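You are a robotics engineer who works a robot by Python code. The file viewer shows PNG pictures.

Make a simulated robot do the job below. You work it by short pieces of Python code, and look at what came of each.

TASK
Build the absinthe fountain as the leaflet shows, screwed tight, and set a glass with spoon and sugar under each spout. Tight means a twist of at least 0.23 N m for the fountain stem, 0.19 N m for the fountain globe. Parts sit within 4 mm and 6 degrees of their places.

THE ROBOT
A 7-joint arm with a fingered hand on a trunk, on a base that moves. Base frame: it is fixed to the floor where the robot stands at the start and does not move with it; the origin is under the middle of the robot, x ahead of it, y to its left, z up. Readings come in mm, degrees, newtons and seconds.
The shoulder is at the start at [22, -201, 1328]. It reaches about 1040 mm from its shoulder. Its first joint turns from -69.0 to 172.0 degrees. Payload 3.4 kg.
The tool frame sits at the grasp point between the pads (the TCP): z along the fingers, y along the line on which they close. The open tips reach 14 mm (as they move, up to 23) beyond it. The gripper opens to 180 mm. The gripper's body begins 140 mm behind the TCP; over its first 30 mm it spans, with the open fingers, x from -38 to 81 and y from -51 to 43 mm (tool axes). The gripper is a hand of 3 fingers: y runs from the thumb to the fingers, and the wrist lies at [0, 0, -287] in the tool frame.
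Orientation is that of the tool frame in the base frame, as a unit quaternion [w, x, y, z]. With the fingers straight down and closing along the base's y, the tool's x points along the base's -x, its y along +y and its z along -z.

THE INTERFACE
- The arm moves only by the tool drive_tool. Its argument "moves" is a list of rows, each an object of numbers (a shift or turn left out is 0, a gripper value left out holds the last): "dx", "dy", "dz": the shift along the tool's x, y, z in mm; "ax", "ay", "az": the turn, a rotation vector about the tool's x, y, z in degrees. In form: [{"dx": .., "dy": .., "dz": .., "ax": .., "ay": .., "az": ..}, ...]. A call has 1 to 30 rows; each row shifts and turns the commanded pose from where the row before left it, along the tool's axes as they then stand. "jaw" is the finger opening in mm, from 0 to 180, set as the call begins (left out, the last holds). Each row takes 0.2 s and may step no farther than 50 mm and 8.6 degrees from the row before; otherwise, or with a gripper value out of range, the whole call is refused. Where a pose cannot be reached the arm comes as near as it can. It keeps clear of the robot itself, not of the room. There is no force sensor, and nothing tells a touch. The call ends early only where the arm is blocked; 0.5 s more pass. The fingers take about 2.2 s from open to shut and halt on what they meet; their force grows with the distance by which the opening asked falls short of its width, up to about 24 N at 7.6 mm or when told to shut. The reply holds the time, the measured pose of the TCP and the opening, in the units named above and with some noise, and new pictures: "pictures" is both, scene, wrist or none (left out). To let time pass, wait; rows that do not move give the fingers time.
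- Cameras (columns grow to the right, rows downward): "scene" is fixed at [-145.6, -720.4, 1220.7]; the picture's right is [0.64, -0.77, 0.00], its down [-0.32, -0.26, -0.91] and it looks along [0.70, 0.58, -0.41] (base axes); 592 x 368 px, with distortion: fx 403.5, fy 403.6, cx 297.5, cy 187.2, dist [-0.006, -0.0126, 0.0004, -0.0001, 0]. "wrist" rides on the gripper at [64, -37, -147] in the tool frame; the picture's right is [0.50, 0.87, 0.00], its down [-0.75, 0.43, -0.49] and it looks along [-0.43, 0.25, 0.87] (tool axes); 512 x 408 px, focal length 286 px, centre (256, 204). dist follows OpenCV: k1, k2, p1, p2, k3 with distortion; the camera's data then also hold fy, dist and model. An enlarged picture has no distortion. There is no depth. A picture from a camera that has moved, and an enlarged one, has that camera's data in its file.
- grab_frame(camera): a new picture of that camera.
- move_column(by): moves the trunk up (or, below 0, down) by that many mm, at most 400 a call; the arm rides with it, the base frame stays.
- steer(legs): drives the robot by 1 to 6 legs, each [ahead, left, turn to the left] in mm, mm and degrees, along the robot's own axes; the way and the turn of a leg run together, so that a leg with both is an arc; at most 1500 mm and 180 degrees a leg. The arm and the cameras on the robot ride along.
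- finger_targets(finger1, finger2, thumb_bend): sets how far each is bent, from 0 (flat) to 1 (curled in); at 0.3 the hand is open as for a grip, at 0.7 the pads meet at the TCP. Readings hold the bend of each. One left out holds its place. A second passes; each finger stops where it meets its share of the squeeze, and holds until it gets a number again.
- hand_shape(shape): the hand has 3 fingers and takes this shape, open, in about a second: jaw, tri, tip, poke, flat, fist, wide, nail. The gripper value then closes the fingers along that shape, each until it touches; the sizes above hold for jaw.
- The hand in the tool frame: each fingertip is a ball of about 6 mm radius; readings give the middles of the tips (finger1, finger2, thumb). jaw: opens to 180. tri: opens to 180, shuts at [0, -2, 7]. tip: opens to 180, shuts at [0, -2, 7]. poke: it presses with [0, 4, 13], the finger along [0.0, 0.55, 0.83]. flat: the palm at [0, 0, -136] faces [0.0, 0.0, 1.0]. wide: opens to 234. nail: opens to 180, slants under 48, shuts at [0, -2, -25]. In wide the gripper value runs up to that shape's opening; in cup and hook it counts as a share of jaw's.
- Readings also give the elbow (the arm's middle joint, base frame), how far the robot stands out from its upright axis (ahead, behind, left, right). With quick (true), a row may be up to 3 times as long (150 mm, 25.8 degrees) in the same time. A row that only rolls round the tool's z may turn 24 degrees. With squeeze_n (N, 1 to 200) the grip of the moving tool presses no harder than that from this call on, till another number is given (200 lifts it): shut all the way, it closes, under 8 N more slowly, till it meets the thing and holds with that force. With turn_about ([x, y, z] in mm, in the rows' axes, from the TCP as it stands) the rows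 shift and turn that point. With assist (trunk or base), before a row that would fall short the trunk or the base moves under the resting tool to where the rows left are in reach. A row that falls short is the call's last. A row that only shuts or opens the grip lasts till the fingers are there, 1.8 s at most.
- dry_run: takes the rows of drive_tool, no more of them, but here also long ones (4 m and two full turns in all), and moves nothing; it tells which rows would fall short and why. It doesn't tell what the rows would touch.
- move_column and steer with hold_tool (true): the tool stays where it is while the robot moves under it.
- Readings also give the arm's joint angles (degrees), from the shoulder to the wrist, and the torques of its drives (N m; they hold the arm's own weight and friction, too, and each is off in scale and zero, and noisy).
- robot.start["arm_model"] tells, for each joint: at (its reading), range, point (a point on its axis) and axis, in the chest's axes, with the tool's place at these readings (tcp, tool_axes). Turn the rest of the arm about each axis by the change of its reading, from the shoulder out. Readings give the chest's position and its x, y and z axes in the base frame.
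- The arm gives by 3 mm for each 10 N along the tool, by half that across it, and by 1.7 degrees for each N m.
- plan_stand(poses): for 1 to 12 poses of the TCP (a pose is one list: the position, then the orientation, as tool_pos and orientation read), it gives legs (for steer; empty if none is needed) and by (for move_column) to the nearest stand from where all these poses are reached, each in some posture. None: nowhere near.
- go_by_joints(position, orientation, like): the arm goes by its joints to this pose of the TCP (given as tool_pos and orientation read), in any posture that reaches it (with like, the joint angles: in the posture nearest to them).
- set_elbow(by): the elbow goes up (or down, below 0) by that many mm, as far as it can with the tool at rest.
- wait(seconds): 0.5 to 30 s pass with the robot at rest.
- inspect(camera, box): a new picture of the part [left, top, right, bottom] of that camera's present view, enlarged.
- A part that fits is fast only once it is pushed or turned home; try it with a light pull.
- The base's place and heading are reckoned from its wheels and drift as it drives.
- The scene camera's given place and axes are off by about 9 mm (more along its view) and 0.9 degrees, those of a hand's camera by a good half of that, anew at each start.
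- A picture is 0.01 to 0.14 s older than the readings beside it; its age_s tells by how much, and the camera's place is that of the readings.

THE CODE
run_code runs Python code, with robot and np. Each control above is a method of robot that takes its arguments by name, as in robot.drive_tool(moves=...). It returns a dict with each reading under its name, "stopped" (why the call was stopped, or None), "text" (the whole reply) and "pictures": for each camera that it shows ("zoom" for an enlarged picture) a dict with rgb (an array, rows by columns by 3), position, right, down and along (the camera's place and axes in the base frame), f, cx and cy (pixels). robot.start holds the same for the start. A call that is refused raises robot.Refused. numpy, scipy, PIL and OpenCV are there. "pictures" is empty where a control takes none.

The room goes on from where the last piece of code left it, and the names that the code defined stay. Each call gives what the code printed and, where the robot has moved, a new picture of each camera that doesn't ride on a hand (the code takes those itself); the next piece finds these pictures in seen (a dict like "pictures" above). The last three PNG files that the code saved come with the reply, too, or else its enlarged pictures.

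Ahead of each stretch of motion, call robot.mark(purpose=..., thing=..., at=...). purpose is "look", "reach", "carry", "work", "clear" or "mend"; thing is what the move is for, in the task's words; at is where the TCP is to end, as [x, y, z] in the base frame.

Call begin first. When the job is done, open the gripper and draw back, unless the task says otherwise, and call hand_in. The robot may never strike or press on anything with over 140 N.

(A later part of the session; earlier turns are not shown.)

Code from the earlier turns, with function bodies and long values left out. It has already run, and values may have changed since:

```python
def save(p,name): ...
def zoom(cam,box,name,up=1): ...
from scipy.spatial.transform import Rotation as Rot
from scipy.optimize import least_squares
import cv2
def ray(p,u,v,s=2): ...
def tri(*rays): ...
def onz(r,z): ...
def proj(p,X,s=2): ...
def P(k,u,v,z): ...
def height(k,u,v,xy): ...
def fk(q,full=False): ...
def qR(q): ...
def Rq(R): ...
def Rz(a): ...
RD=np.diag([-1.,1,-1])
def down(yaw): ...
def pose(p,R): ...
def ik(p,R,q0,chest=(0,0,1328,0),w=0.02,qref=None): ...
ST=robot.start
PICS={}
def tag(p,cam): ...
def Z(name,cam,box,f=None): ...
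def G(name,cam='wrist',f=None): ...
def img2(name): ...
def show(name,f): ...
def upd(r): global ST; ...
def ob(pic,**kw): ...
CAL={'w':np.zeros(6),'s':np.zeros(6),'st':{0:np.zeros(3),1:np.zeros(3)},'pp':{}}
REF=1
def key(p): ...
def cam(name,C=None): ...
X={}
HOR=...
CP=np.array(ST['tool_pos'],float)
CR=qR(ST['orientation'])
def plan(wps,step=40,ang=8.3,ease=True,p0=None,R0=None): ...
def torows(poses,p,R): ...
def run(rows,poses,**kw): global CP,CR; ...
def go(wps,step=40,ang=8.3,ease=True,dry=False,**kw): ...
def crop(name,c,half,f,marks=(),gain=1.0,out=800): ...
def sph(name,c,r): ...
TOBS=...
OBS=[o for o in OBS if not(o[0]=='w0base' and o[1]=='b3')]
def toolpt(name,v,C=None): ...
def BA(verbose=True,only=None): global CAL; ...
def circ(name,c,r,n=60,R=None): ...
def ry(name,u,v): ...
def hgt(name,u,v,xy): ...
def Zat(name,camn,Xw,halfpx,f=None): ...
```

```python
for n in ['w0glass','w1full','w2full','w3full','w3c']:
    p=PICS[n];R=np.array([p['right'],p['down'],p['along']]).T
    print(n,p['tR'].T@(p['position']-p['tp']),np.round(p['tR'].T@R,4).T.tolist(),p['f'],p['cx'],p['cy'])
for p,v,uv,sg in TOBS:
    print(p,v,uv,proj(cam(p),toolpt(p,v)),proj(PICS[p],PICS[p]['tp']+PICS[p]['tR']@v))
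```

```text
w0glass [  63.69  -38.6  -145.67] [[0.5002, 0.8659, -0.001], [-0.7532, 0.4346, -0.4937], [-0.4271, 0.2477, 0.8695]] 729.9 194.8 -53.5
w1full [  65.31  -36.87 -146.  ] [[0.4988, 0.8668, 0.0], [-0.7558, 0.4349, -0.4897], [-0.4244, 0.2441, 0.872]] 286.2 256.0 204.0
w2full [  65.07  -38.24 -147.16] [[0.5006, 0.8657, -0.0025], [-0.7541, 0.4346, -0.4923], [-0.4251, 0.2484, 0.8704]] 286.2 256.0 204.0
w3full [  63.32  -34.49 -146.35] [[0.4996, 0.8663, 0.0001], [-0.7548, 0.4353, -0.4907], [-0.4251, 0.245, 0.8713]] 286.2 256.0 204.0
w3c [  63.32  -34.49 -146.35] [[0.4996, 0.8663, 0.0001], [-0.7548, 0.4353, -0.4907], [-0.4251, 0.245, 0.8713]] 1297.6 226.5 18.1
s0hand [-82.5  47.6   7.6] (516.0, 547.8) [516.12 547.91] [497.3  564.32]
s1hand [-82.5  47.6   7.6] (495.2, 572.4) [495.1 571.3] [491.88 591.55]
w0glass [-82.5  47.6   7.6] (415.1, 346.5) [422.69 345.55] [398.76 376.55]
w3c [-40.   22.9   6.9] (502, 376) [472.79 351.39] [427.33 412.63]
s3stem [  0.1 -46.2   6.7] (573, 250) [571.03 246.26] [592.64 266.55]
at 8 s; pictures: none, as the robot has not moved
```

```python
for i in range(4):
    r=robot.wait(seconds=0.5); p=robot.grab_frame(camera='wrist')['pictures']['wrist']
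    print(r['tool_pos'],r['orientation'],r['joint angles'],r['joint torques'],p['position'],np.round(p['along'],4).tolist(),np.round(p['right'],4).tolist(),r['fingertips'][1],r['chest position'])
```

```text
[513.6, 322.2, 1033.5] [0.002, 0.966, -0.258, -0.001] [78.5, 48.5, -76.8, 131.3, -93.2, 98.7, 42.2] [13.29, 0.99, 6.08, 0.84, 0.85, 0.11, 0.09] [ 587.4  319.7 1180.4] [-0.4958, -0.003, -0.8684] [0.002, -1.0, 0.0023] [-40.0, 22.9, 6.9] [182.1, 321.2, 1322.8]
[513.6, 322.1, 1033.5] [0.002, 0.966, -0.258, -0.001] [78.5, 48.5, -76.8, 131.3, -93.2, 98.7, 42.2] [13.6, 0.4, 6.23, 0.8, 0.85, 0.12, 0.1] [ 587.4  319.6 1180.4] [-0.4958, -0.0027, -0.8684] [0.0014, -1.0, 0.0023] [-40.0, 22.9, 6.9] [182.0, 321.2, 1322.8]
[513.5, 322.1, 1033.5] [0.002, 0.966, -0.258, -0.001] [78.5, 48.4, -76.8, 131.3, -93.2, 98.7, 42.2] [13.75, 0.26, 6.16, 0.69, 0.84, 0.15, 0.09] [ 587.3  319.7 1180.4] [-0.4958, -0.0028, -0.8684] [0.0015, -1.0, 0.0023] [-40.0, 22.9, 6.9] [182.0, 321.1, 1322.8]
[513.5, 322.2, 1033.5] [0.002, 0.966, -0.258, -0.001] [78.5, 48.4, -76.8, 131.3, -93.2, 98.7, 42.2] [13.5, 0.41, 6.21, 0.86, 0.82, 0.13, 0.12] [ 587.3  319.7 1180.4] [-0.4958, -0.0028, -0.8684] [0.0015, -1.0, 0.0023] [-40.0, 22.9, 6.9] [182.0, 321.1, 1322.8]
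at 10 s; pictures: scene
```

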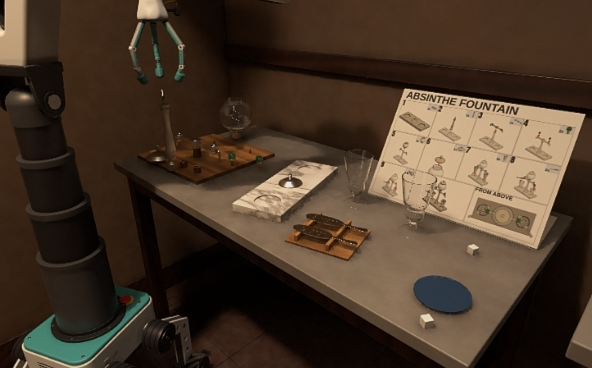

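```python
ST=r
MR=Rot.from_matrix([PICS[n]['tR'].T@np.array([PICS[n]['right'],PICS[n]['down'],PICS[n]['along']]).T for n in ['w0full','w1full','w2full','w3full']]).mean().as_matrix()
MP=np.array([64.0,-36.95,-146.7])
print(np.round(MR.T,4).tolist())
def camtool(p):
    R=np.array([p['right'],p['down'],p['along']],float).T; U,_,Vt=np.linalg.svd(R);R=U@Vt
    Rt=R@MR.T; return np.array(p['position'])-Rt@MP,Rt
def ypr(R): return Rot.from_matrix(R@RD.T).as_euler('ZYX',degrees=True)
for n in ['w0full','w1full','w2full','w3full']:
    t,R=camtool(PICS[n]);print(n,'cam',t,ypr(R),'read',PICS[n]['tp'],ypr(PICS[n]['tR']))
print(camtool(p)[0],ypr(camtool(p)[1]))
def fkw(r):
    t,R=fk(np.array(r['joint angles']));Rc=np.array(r['chest axes']).T;return Rc@t+np.array(r['chest position']),Rc@R
for rr in [robot.start,r]:
    t,R=fkw(rr);print('fk',t,ypr(R))
```

```text
[[0.4998, 0.8662, -0.0008], [-0.7545, 0.4349, -0.4916], [-0.4254, 0.2463, 0.8708]]
w0full cam [ 361.19 -526.62 1028.66] [ 0.03 -0.    0.08] read [ 360.6 -525.2 1029.5] [0.   0.11 0.  ]
w1full cam [ 694.21  -41.28 1028.43] [20.44  0.07  0.  ] read [ 695.5  -40.5 1029.3] [20.51 -0.02  0.11]
w2full cam [ 600.85  138.69 1040.42] [84.95  0.08  0.02] read [ 600.   139.9 1039.9] [84.89  0.08 -0.08]
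w3full cam [ 511.74  320.76 1033.08] [150.08   0.     0.29] read [ 513.4  322.4 1033.5] [150.09  -0.02   0.36]
[ 512.69  319.35 1034.06] [150.1   -0.2    0.21]
fk [ 358.26 -519.14 1034.5 ] [-0.03 -0.07 -0.38]
fk [ 509.15  327.18 1035.22] [150.03   0.29   0.39]
at 10 s; pictures: none, as the robot has not moved
```

```python
G('w4full');Zat('w4stem','wrist',(514.5,321.3,920),85,'z1.png')
for n in ['w3stem','w4stem']:
    p=PICS[n];print(p['position'],np.round(p['right'],4).tolist(),np.round(p['along'],4).tolist(),p['f'],p['cx'],p['cy'],p['age_s'])
def gray(n): return cv2.cvtColor(np.asarray(PICS[n]['rgb']).astype(np.uint8),cv2.COLOR_RGB2GRAY).astype(np.float32)
a,b=gray('w3stem'),gray('w4stem')
for (x0,y0,x1,y1) in [(240,10,500,100),(190,180,340,330),(30,290,180,400)]:
    print(cv2.phaseCorrelate(a[y0:y1,x0:x1],b[y0:y1,x0:x1],cv2.createHanningWindow((x1-x0,y1-y0),cv2.CV_32F)))
```

```text
[ 586.   321.5 1179.6] [0.0012, -1.0, 0.0052] [-0.4937, -0.005, -0.8696] 862.1 253.0 437.4 0.035
[ 587.3  319.7 1180.4] [0.0015, -1.0, 0.0023] [-0.4958, -0.0028, -0.8684] 858.7 256.0 435.0 0.044
((3.3340529077641747, -1.4682455878045744), 0.935127753897459)
((2.763605193154973, -1.7153895345611119), 0.9774317311604818)
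((5.236126075535495, -2.721690562420058), 0.8473931891123454)
at 10 s; pictures: z1.png
```

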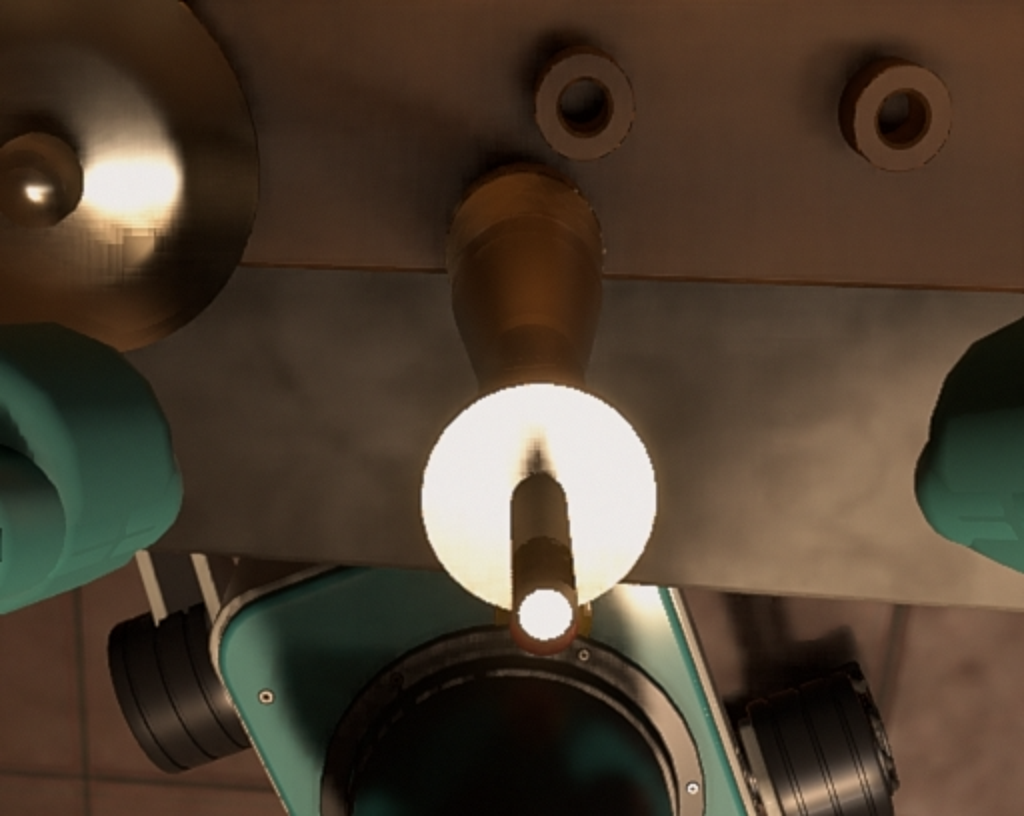

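```python
_tag=tag
def fixpic(p):
    if p['cam']=='wrist':
        p.setdefault('rep',{k:np.array(p[k]) for k in ['position','right','down','along']})
        R=p['tR']@MR; p['position']=p['tp']+p['tR']@MP; p['right'],p['down'],p['along']=R[:,0],R[:,1],R[:,2]
    return p
def tag(p,c): return fixpic(_tag(p,c))
for p in PICS.values(): fixpic(p)
PPS=np.array([.2,.2,.2,.04,.04,.04])
def BA(verbose=True,only=None):
    global CAL
    cnt={}
    for p,n,uv in OBS: cnt.setdefault(n,[]).append((p,uv))
    names=[n for n in cnt if len(cnt[n])>1]
    for n in names:
        if n not in X: X[n]=tri(*[ray(cam(p),*uv) for p,uv in cnt[n]])[0]
    obs=[o for o in OBS if o[1] in names]; pics=sorted({o[0] for o in obs}|{t[0] for t in TOBS})
    sts=[s for s in CAL['st'] if s!=REF]; keys=sorted({key(PICS[p]) for p in pics if PICS[p]['cam']=='wrist'})
    def unpack(x):
        C={'w':x[:6],'s':x[6:12],'st':{REF:np.zeros(3)},'pp':{}};i=12
        for s in sts: C['st'][s]=x[i:i+3];i+=3
        for k in keys: C['pp'][k]=x[i:i+6];i+=6
        return C,{n:x[i+3*j:i+3*j+3] for j,n in enumerate(names)}
    x0=np.concatenate([CAL['w'],CAL['s']]+[CAL['st'][s] for s in sts]+[CAL['pp'].get(k,np.zeros(6)) for k in keys]+[X[n] for n in names])
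    def f(x):
        C,Y=unpack(x);cs={p:cam(p,C) for p in pics}
        r=[(proj(cs[p],Y[n])-uv)/1.2 for p,n,uv in obs]
        r+=[(proj(cs[p],toolpt(p,v,C))-np.array(uv))/sg for p,v,uv,sg in TOBS]
        r+=[C['w']/np.array([4,4,4,.4,.4,.4]),C['s']/np.array([8,8,14,.7,.7,.7])]
        r+=[C['st'][s]/np.array([8,8,1]) for s in sts]+[C['pp'][k]/PPS for k in keys]
        for h in HOR:
            z=np.array([Y[n][2] for n in h if n in Y])
            if len(z)>1: r.append((z-z.mean())/.3)
        return np.concatenate(r)
    s=least_squares(f,x0,loss='soft_l1',f_scale=1.5,x_scale='jac',max_nfev=30);C,Y=unpack(s.x);CAL=C;X.update(Y)
    cov=np.linalg.inv(s.jac.T@s.jac);sd=np.sqrt(np.diag(cov));SC,SY=unpack(sd)
    if verbose:
        print('cost',s.cost,len(obs),'w',C['w'],'sd',SC['w']);print('s',C['s'],'st',C['st'])
        print('pp',np.array([C['pp'][k] for k in keys]))
        for n in names:
            if only is None or n in only: print(n,Y[n],SY[n])
        for (p,n,uv),e in zip(obs,s.fun[:2*len(obs)].reshape(-1,2)*1.2):
            if np.linalg.norm(e)>2.5: print('  res',p,n,e)
        print('tool res',s.fun[2*len(obs):2*len(obs)+2*len(TOBS)])
BA(only=['stud','boss','b2b','tnr','hub','so2','b1','stip','scol'])
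crop('w3stem',(533,400),280,'z2.png',[circ('w3stem',X['scol'],16),circ('w3stem',[*X['scol'][:2],X['tnr'][2]],19)],gain=1.3)
```

```text
cost 41.928301806001215 83 w [-3.5   4.14 -0.13 -0.04 -0.05  0.38] sd [0.46 0.43 0.63 0.05 0.08 0.11]
s [-1.58 -0.14 19.32 -0.09 -0.02  0.24] st {1: array([0., 0., 0.]), 0: array([ 5.18, -0.67,  0.51])}
pp [[ 0.02 -0.04  0.03  0.03 -0.01 -0.01]
 [-0.05 -0.04 -0.09 -0.   -0.   -0.02]
 [ 0.    0.1   0.38  0.09 -0.    0.04]
 [-0.01  0.   -0.07 -0.03  0.03 -0.02]]
b1 [456.45  -9.26 761.64] [0.51 0.5  0.82]
b2b [ 484.73 -144.91  740.77] [0.89 0.81 0.92]
stud [640.95 -41.93 789.13] [0.51 0.42 0.86]
boss [640.62 -42.17 773.71] [0.52 0.42 0.84]
so2 [543.01 308.05 773.54] [0.49 0.5  0.83]
hub [629.58 353.6  812.  ] [0.62 0.81 0.88]
tnr [499.5  190.2  753.36] [0.43 0.41 0.87]
stip [511.65 321.49 994.75] [0.49 0.4  0.62]
scol [512.14 321.42 952.78] [0.49 0.41 0.65]
  res w0base stud [3.15 1.19]
tool res [ 0.94 -0.21 -0.74 -0.53  0.5  -1.08 -0.16 -1.25 -0.97 -1.43]
at 10 s; pictures: z2.png
```

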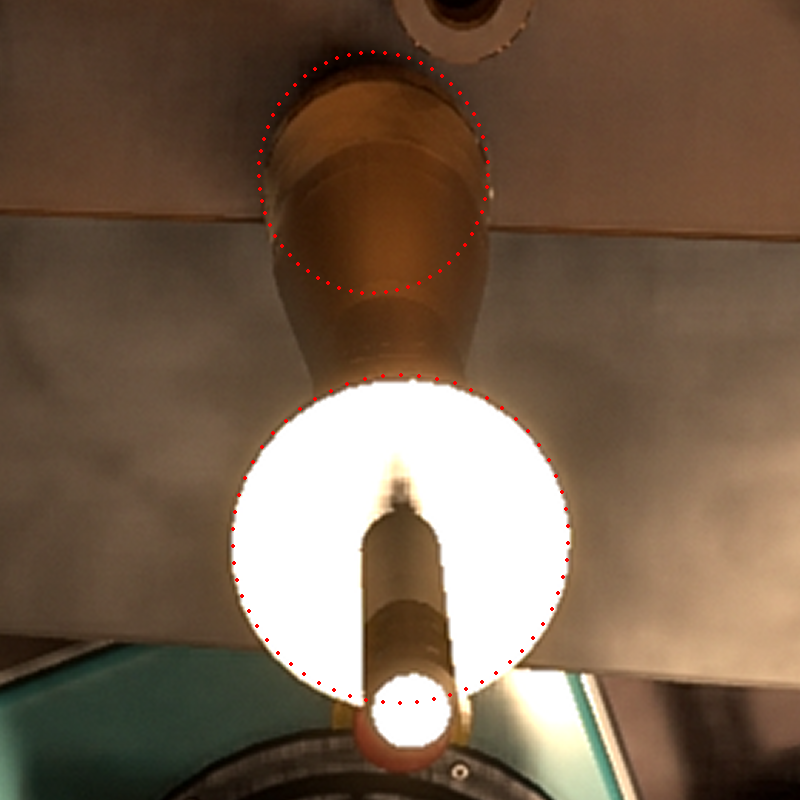

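```python
def sync():
    global CP,CR
    CP=np.array(ST['tool_pos'],float);CR=qR(ST['orientation'])
robot.mark(purpose='reach',thing='fountain stem',at=[512,321.4,880])
go([((512.6,321.0,960),down(150)),((512.6,321.0,880),down(150))],step=30,jaw=52)
print(ST['fingertips'])
G('w5full');Z('w5stem','wrist',[160,90,360,290],'z1.png')
Zat('s5stem','scene',(512,321.3,880),70,'z2.png')
```

```text
t 12.2 stop None tcp [510.6, 321.9, 881.1] ypr [150.09  -0.02   0.36] gap 52.0
  q [64.8, 48.5, -87.3, 126.3, -113.5, 87.1, 38.5] tau [12.62, 2.15, 5.98, 3.84, 0.73, -0.01, 0.12]
  err [-2.   0.9  1.1] [-0.3   0.2   0.09] rows 7
[[28.5, 15.9, 6.8], [-26.7, 16.5, 7.0], [-0.3, -31.8, 7.0]]
at 12 s; pictures: scene, z1.png, z2.png
```

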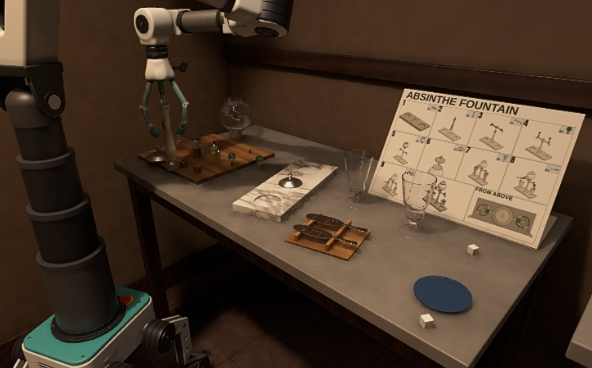

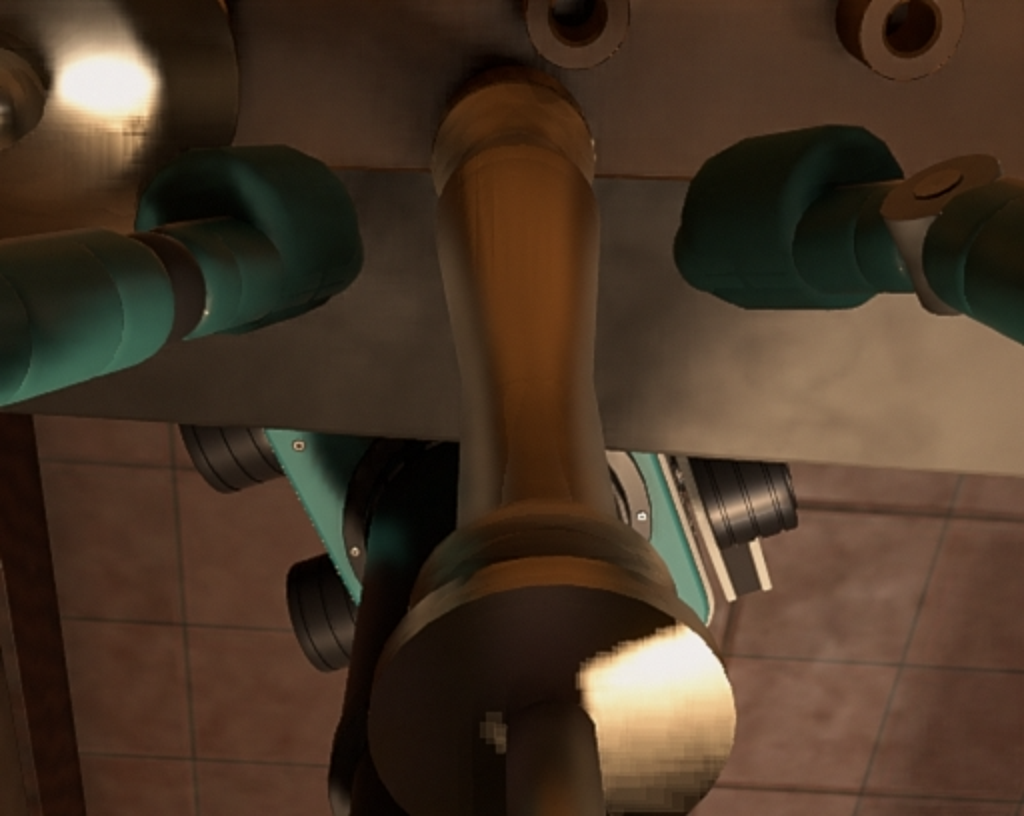

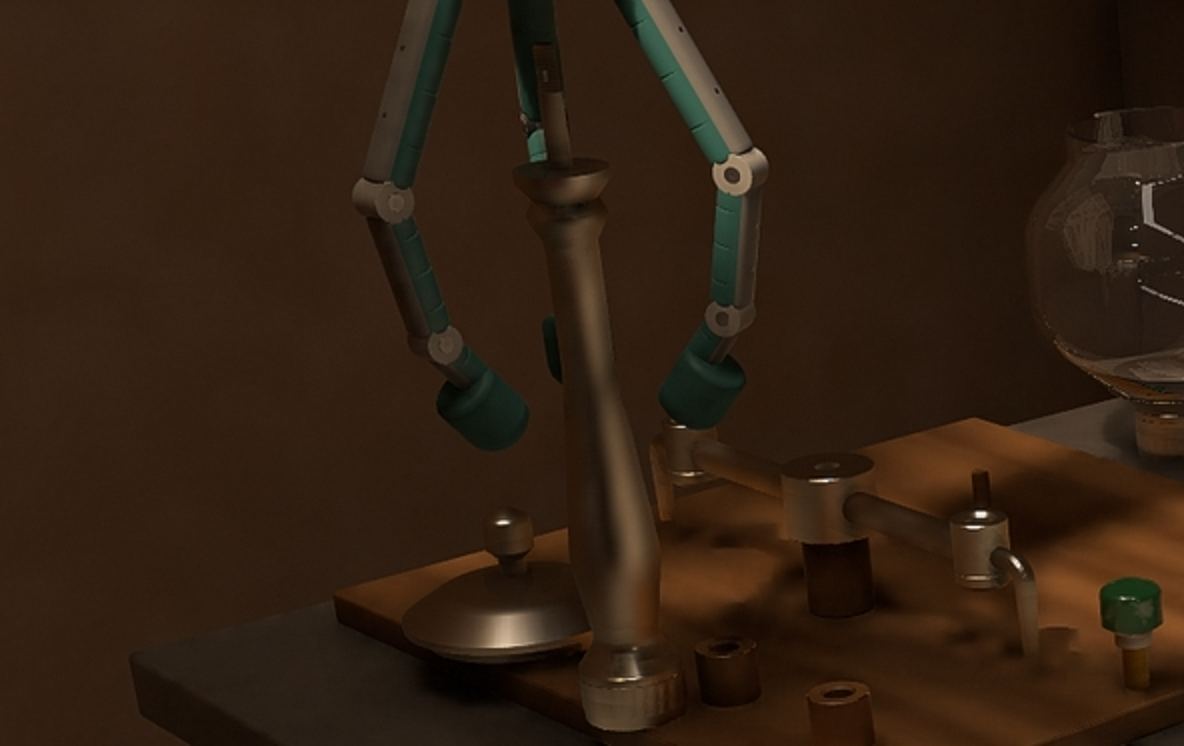

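```python
TT=753.3
sx=np.array([512.1,321.4])
prof=[(0,19),(13,19),(59,16),(120,11.8),(184,13),(199.5,16)]
crop('w5stem',(540,430),400,'z1.png',[circ('w5stem',[*sx,TT+h],r) for h,r in prof],gain=1.6,out=1000)
crop('s5stem',(600,400),370,'z2.png',[circ('s5stem',[*sx,TT+h],r,24) for h,r in prof]+[sph('s5stem',toolpt('s5stem',t),6.3)[::2] for t in PICS['s5stem']['tips']],gain=1.8,out=1000)
```

```text
at 12 s; pictures: z1.png, z2.png
```

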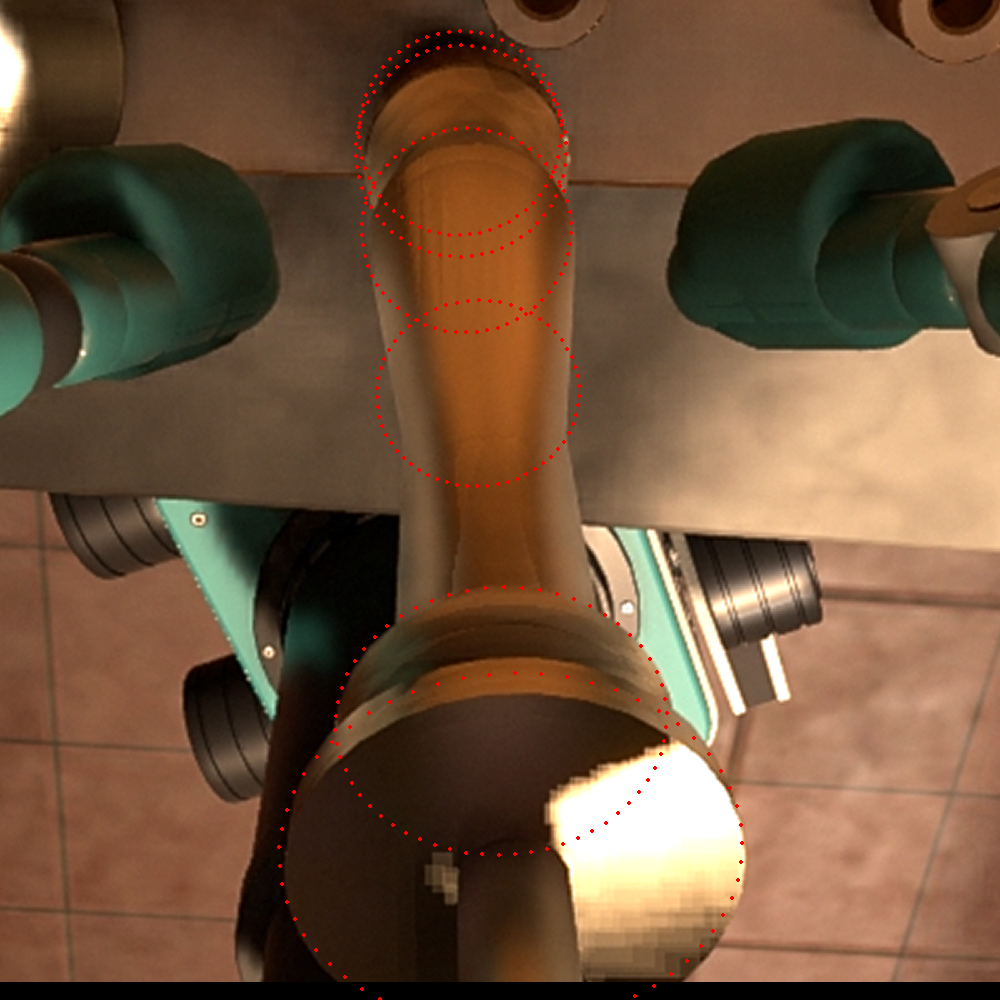

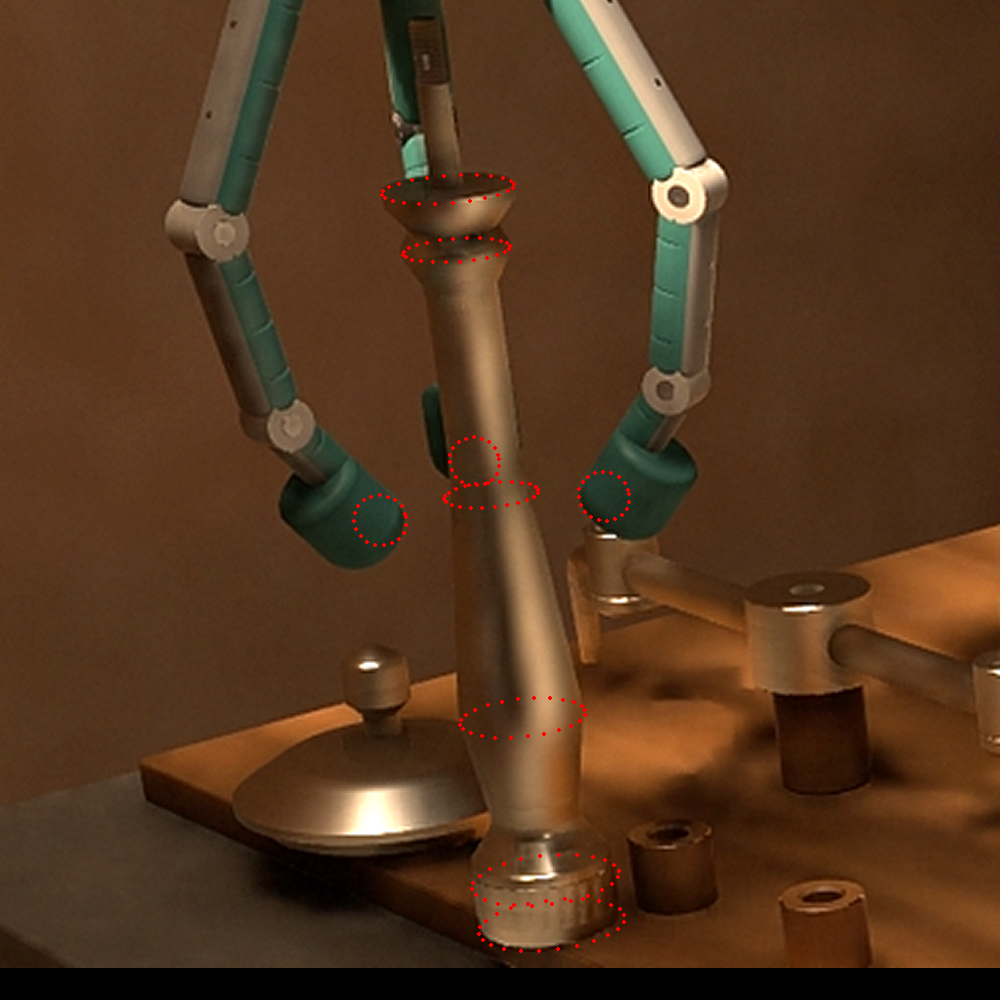

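```python
sync()
go([((511.8,321.1,874),down(150))],step=4,jaw=32)
Z0=dict(dx=0,dy=0,dz=0)
def hold(n=1,**kw):
    r=robot.drive_tool(moves=[dict(Z0)]*n,**kw); upd(r); print('  tips',r['fingertips']); return r
hold(1,jaw=0,squeeze_n=200)
G('w6full');Z('w6stem','wrist',[160,90,360,290],'z1.png')
Zat('s6stem','scene',(512,321.3,880),70,'z2.png')
```

```text
t 13.2 stop None tcp [510.6, 321.0, 874.8] ypr [149.98   0.05  -0.25] gap 33.7
  q [64.0, 49.0, -87.7, 126.3, -114.8, 86.1, 38.3] tau [12.83, 2.19, 5.96, 3.55, 0.81, 0.2, 0.11]
  err [-1.2 -0.1  0.8] [ 0.19 -0.17 -0.02] rows 2
t 14.3 stop None tcp [510.5, 320.7, 874.9] ypr [149.98   0.08  -0.14] gap 24.4
  q [64.0, 49.0, -87.7, 126.3, -114.8, 86.1, 38.3] tau [13.03, 1.71, 6.25, 3.37, 0.67, 0.0, 0.09]
  tips [[11.2, 7.5, 4.6], [-12.0, 6.8, 5.5], [-0.3, -14.8, 5.4]]
at 14 s; pictures: scene, z1.png, z2.png
```

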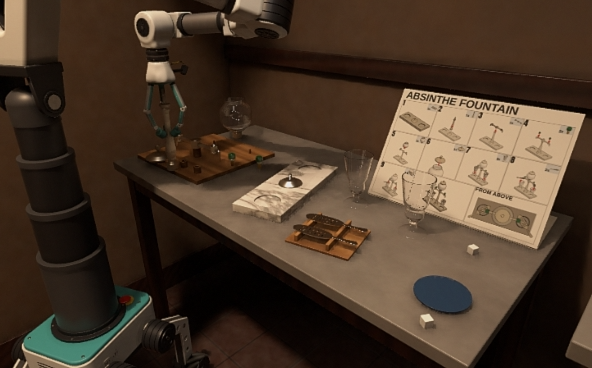

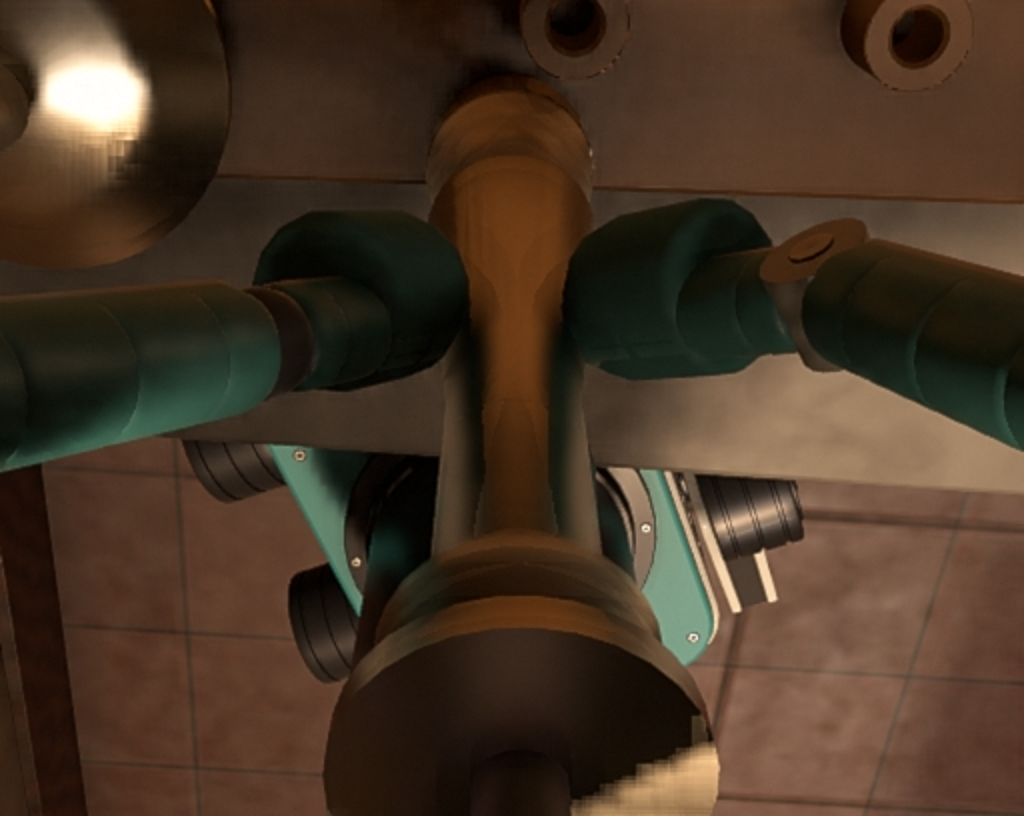

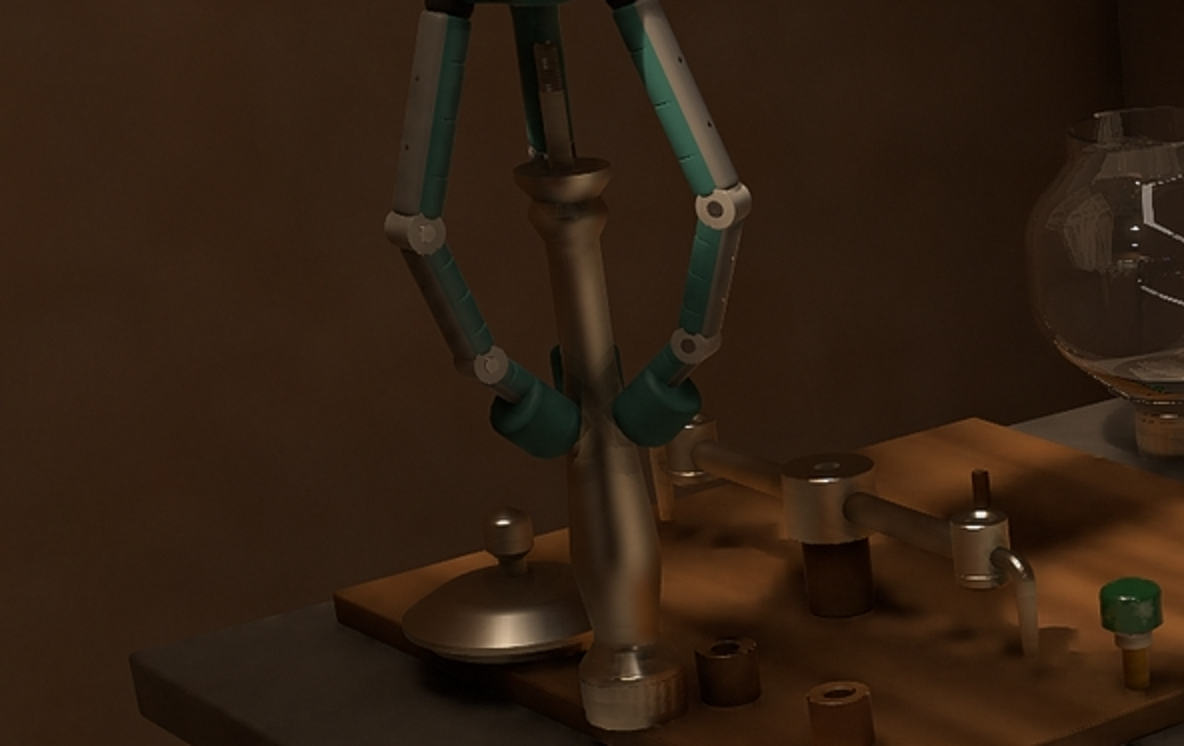

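```python
def chest(): 
    c=ST['chest position'];return (c[0],c[1],c[2],ST['robot x, y, heading'][2])
print(ik((641,-42,925),down(270),np.array([70,95,-80,105,-90,80,-150.]),chest()))
tau0=np.array(ST['joint torques'])
sync();CR=down(150)
robot.mark(purpose='carry',thing='fountain stem',at=[641,-42,895])
go([((511,321,915),down(150),18),((525,280,945),down(165),30),((630,-10,940),down(260)),((641,-42,925),down(270),20)],step=32)
print(ST['fingertips'])
G('w7full',f='z1.png');Z('w7stem','wrist',[200,70,320,190],'z2.png')
Zat('s7stem','scene',(641,-42,800),50,'z3.png')
```

```text
(array([  65.79,  100.6 ,  -87.51,  107.7 ,  -91.97,   68.37, -152.29]), np.float64(0.0022361925719301336))
t 18.7 stop None tcp [640.3, -44.7, 922.0] ypr [-90.16   0.08   0.08] gap 24.4
  q [63.2, 101.7, -83.6, 109.9, -92.3, 69.0, -150.4] tau [5.17, 6.76, 7.67, 1.12, 0.99, 0.15, 0.09]
  err [-0.7 -2.7 -3. ] [ 0.08 -0.08 -0.16] rows 19
[[11.2, 7.5, 4.6], [-10.7, 6.0, 4.8], [-0.3, -14.8, 5.4]]
at 19 s; pictures: scene, z1.png, z2.png, z3.png
```

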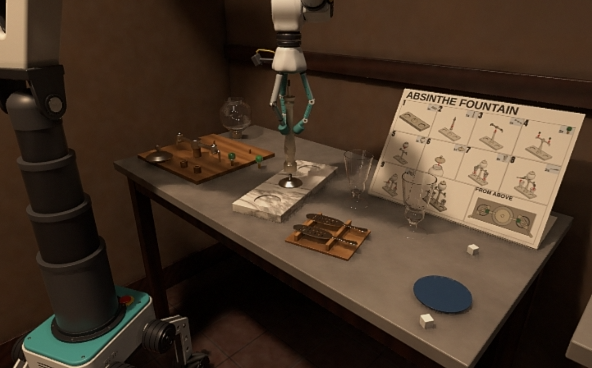

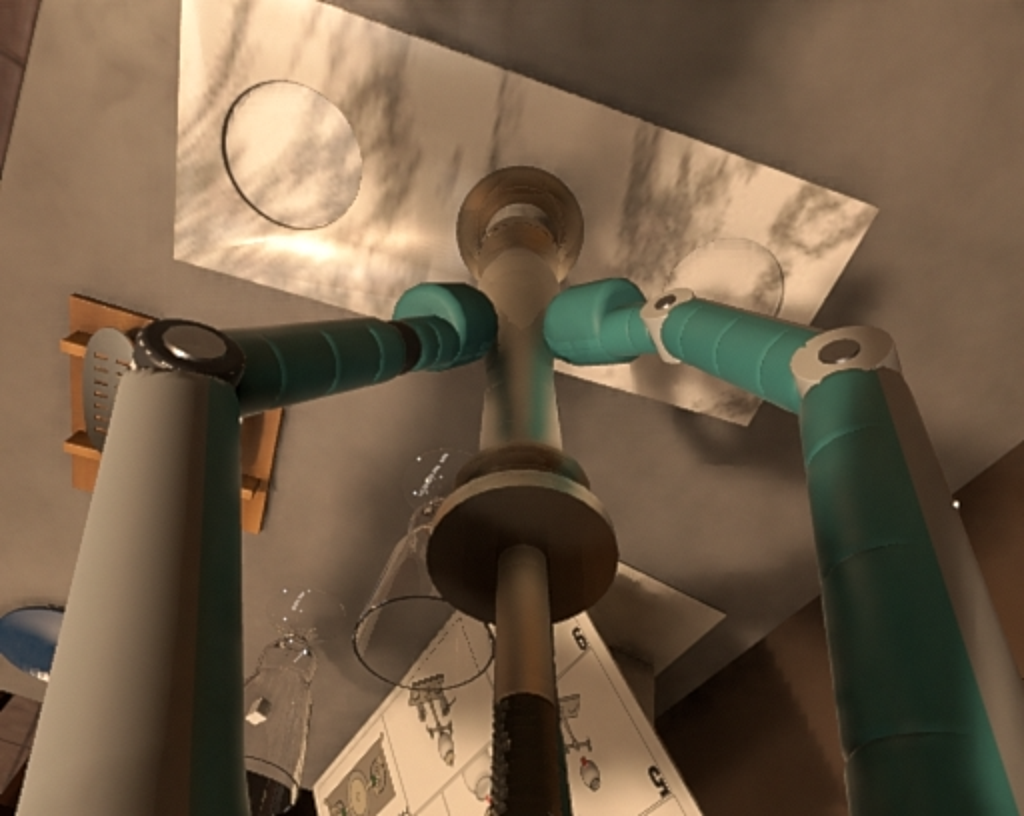

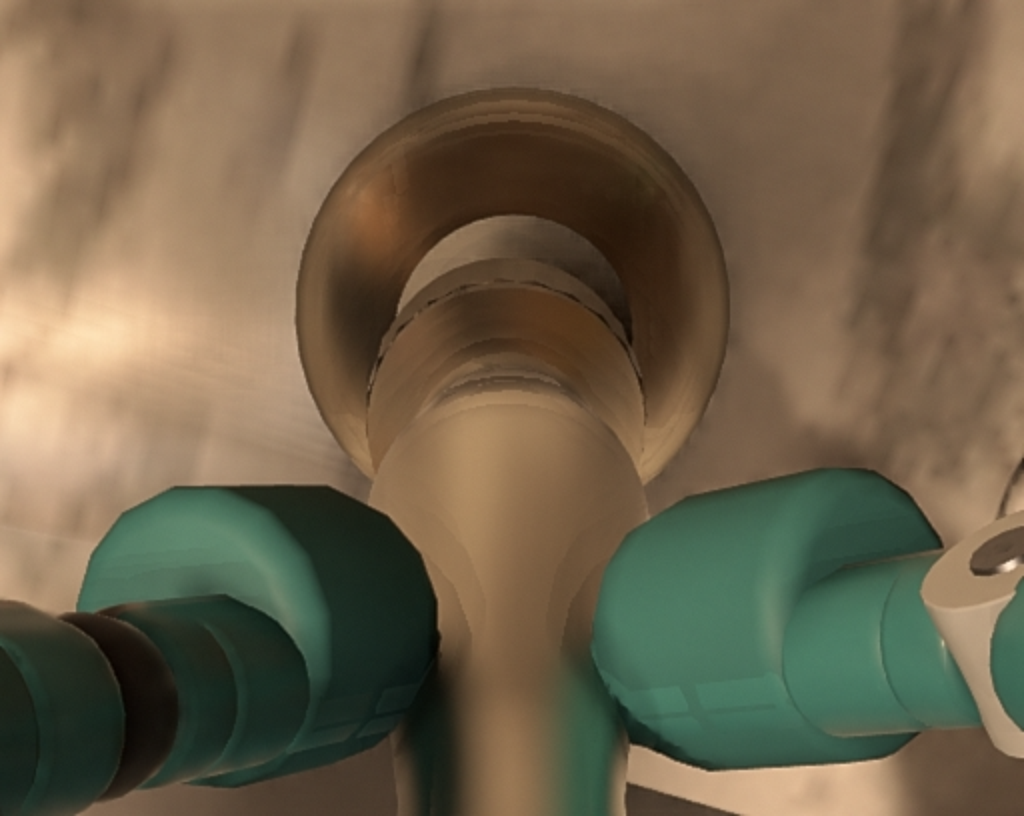

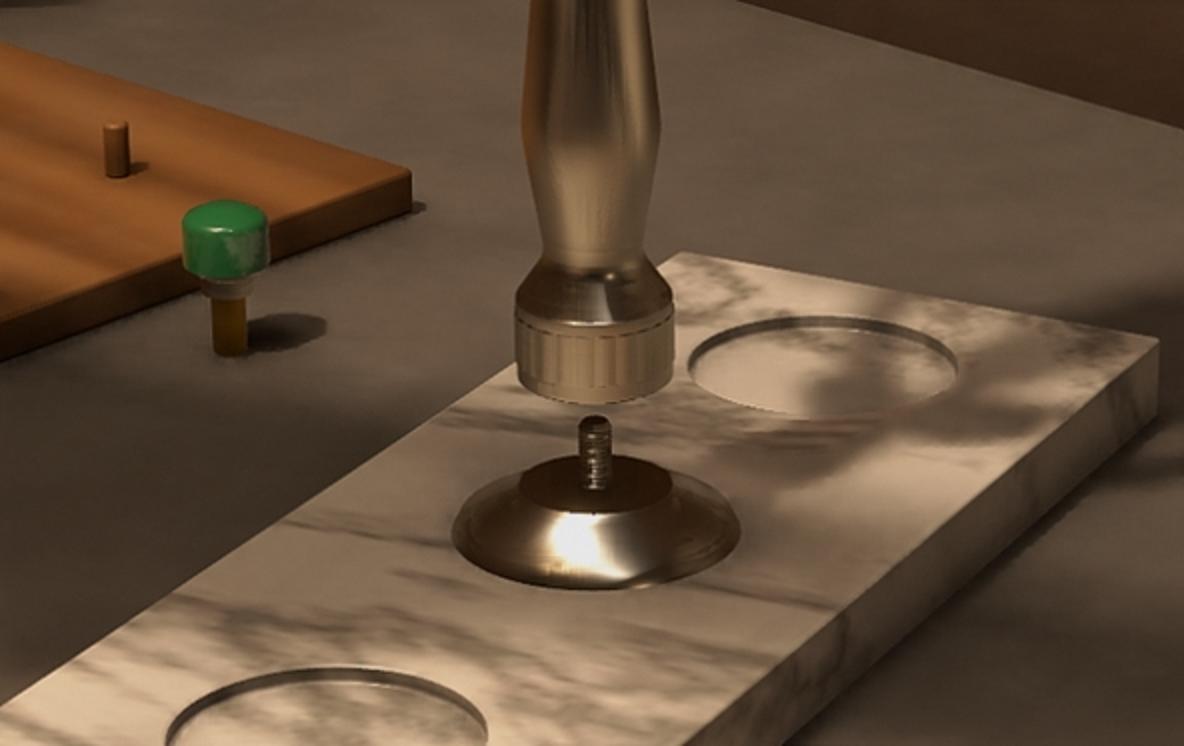

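```python
from scipy.ndimage import map_coordinates,gaussian_filter
def rgbf(n):
    p=PICS[n]
    if 'sm' not in p: p['sm']=gaussian_filter(np.asarray(p['rgb']).astype(np.float32),(0.6,0.6,0))
    return p['sm']
def snap(n,pts,nrm,w,sign=0):
    im=rgbf(n);ts=np.arange(-w,w+.01,.25);out=[];st=[]
    for q,d in zip(pts,nrm):
        xy=(q[None]+ts[:,None]*d[None])/2-.5
        if xy.min()<1 or xy[:,0].max()>im.shape[1]-2 or xy[:,1].max()>im.shape[0]-2: continue
        v=np.stack([map_coordinates(im[...,c],[xy[:,1],xy[:,0]],order=1) for c in range(3)],1)
        g=gaussian_filter(np.gradient(v,axis=0),(3,0))
        g=np.linalg.norm(g,axis=1) if sign==0 else sign*g.sum(1)
        i=g.argmax()
        if 0<i<len(ts)-1: out.append(q+ts[i]*d);st.append(g[i])
    return np.array(out)
def arc(n,c,r,a0,a1,k=40):
    # angles measured from the side facing the camera
    cm=cam(n);v=cm['position'][:2]-np.array(c[:2]);b=np.arctan2(v[1],v[0]);t=b+np.radians(np.linspace(a0,a1,k))
    F=lambda t,r:np.array([proj(cm,np.array(c)+[r*np.cos(x),r*np.sin(x),0]) for x in t])
    P0=F(t,r);Tn=F(t+.01,r)-P0;N=np.c_[Tn[:,1],-Tn[:,0]];N/=np.linalg.norm(N,axis=1)[:,None]
    N*=np.sign(((F(t,r+.1)-P0)*N).sum(1))[:,None]
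    return P0,N
def fitcirc(views,c,r,fixz=False,fixr=False,w=(6,3,2.5),sign=0,pts=None):
    c=np.array(c,float)
    for ww in w:
        E=[(n,snap(n,*arc(n,c,r,a0,a1),ww,sign)) for n,a0,a1 in views] if pts is None else pts
        def f(x):
            res=[]
            for n,e in E:
                if len(e)==0: continue
                Pc,N=arc(n,x[:3],x[3],-180,180,180)
                for q in e:
                    i=((Pc-q)**2).sum(1).argmin();res.append((q-Pc[i])@N[i])
            return np.r_[res,(x[2]-c[2])*(100 if fixz else .01),(x[3]-r)*(100 if fixr else .01)]
        s=least_squares(f,np.r_[c,r],loss='soft_l1',f_scale=.7,diff_step=1e-4,max_nfev=15);c,r=s.x[:3],s.x[3]
    print('circle',c,round(r,2),'rms',round(float(np.sqrt(np.mean(s.fun**2))),2),len(s.fun))
    return c,r,E
bo=fitcirc([('w7stem',-100,100),('s7stem',-100,100)],[640.6,-42.2,762],34,w=(12,4,3))
bt=fitcirc([('w7stem',-60,60),('s7stem',-180,-120),('s7stem',120,180)],[640.6,-42.2,773.7],18,w=(10,4,3))
ft=fitcirc([('w7stem',-50,50),('s7stem',-75,75)],[640.3,-43.7,800],18.5,w=(10,4,3))
for i,n in enumerate(['w7stem','s7stem']):
    crop(n,(510,330) if i==0 else (596,450),250 if i==0 else 170,f'z{i+1}.png',[circ(n,c,r,50) for c,r,_ in (bo,bt,ft)],gain=1.3)
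```

```text
circle [641.06 -42.68 761.74] 33.66 rms 1.05 67
circle [640.79 -42.37 773.9 ] 17.43 rms 0.78 120
circle [638.   -44.65 801.92] 16.81 rms 1.18 59
at 19 s; pictures: z1.png, z2.png
```

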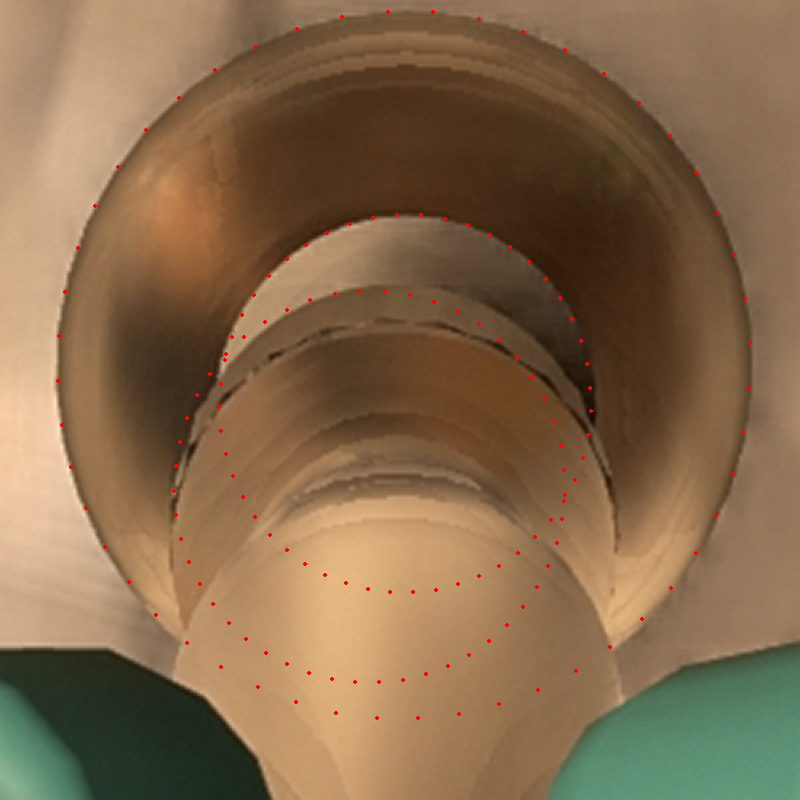

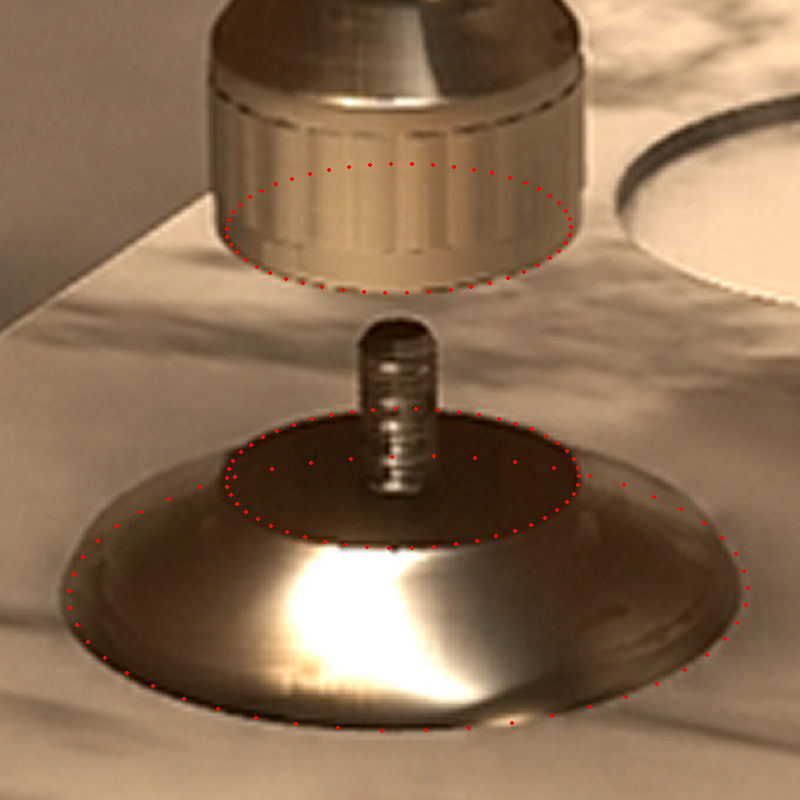

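```python
def uncrop(pts,c,half,out=800): return np.array(pts,float)*2*half/out+np.array(c)-half
e1=uncrop([(400,285),(330,294),(470,297),(262,323),(535,330),(578,378)],(510,330),250)
e2=uncrop([(400,294),(330,288),(470,287),(260,268),(540,264),(216,228),(581,222)],(596,450),170)
ft=fitcirc(None,[640,-44,801],17.9,fixr=True,w=(1,),pts=[('w7stem',e1),('s7stem',e2)])
e1=uncrop([(390,320),(300,340),(480,337),(215,405),(575,410),(173,500),(617,515)],(510,330),250)
e2=uncrop([(400,135),(300,128),(500,123),(240,108),(560,101),(211,75),(584,66)],(596,450),170)
ft2=fitcirc(None,[640,-44,816],18.1,w=(1,),pts=[('w7stem',e1),('s7stem',e2)])
for i,n in enumerate(['w7stem','s7stem']):
    crop(n,(510,330) if i==0 else (596,450),250 if i==0 else 170,f'z{i+1}.png',[circ(n,c,r,50) for c,r,_ in (ft,ft2)],gain=1.3)
Z('w7a','wrist',[20,0,220,180]);Z('w7b','wrist',[310,60,480,230]);Z('w7c','wrist',[100,200,300,408],'z3.png')
Zat('s7top','scene',(641,-42,1010),50)
```

```text
circle [639.96 -43.63 801.59] 17.9 rms 2.17 15
circle [639.62 -44.   818.16] 18.16 rms 1.32 16
at 19 s; pictures: z1.png, z2.png, z3.png
```

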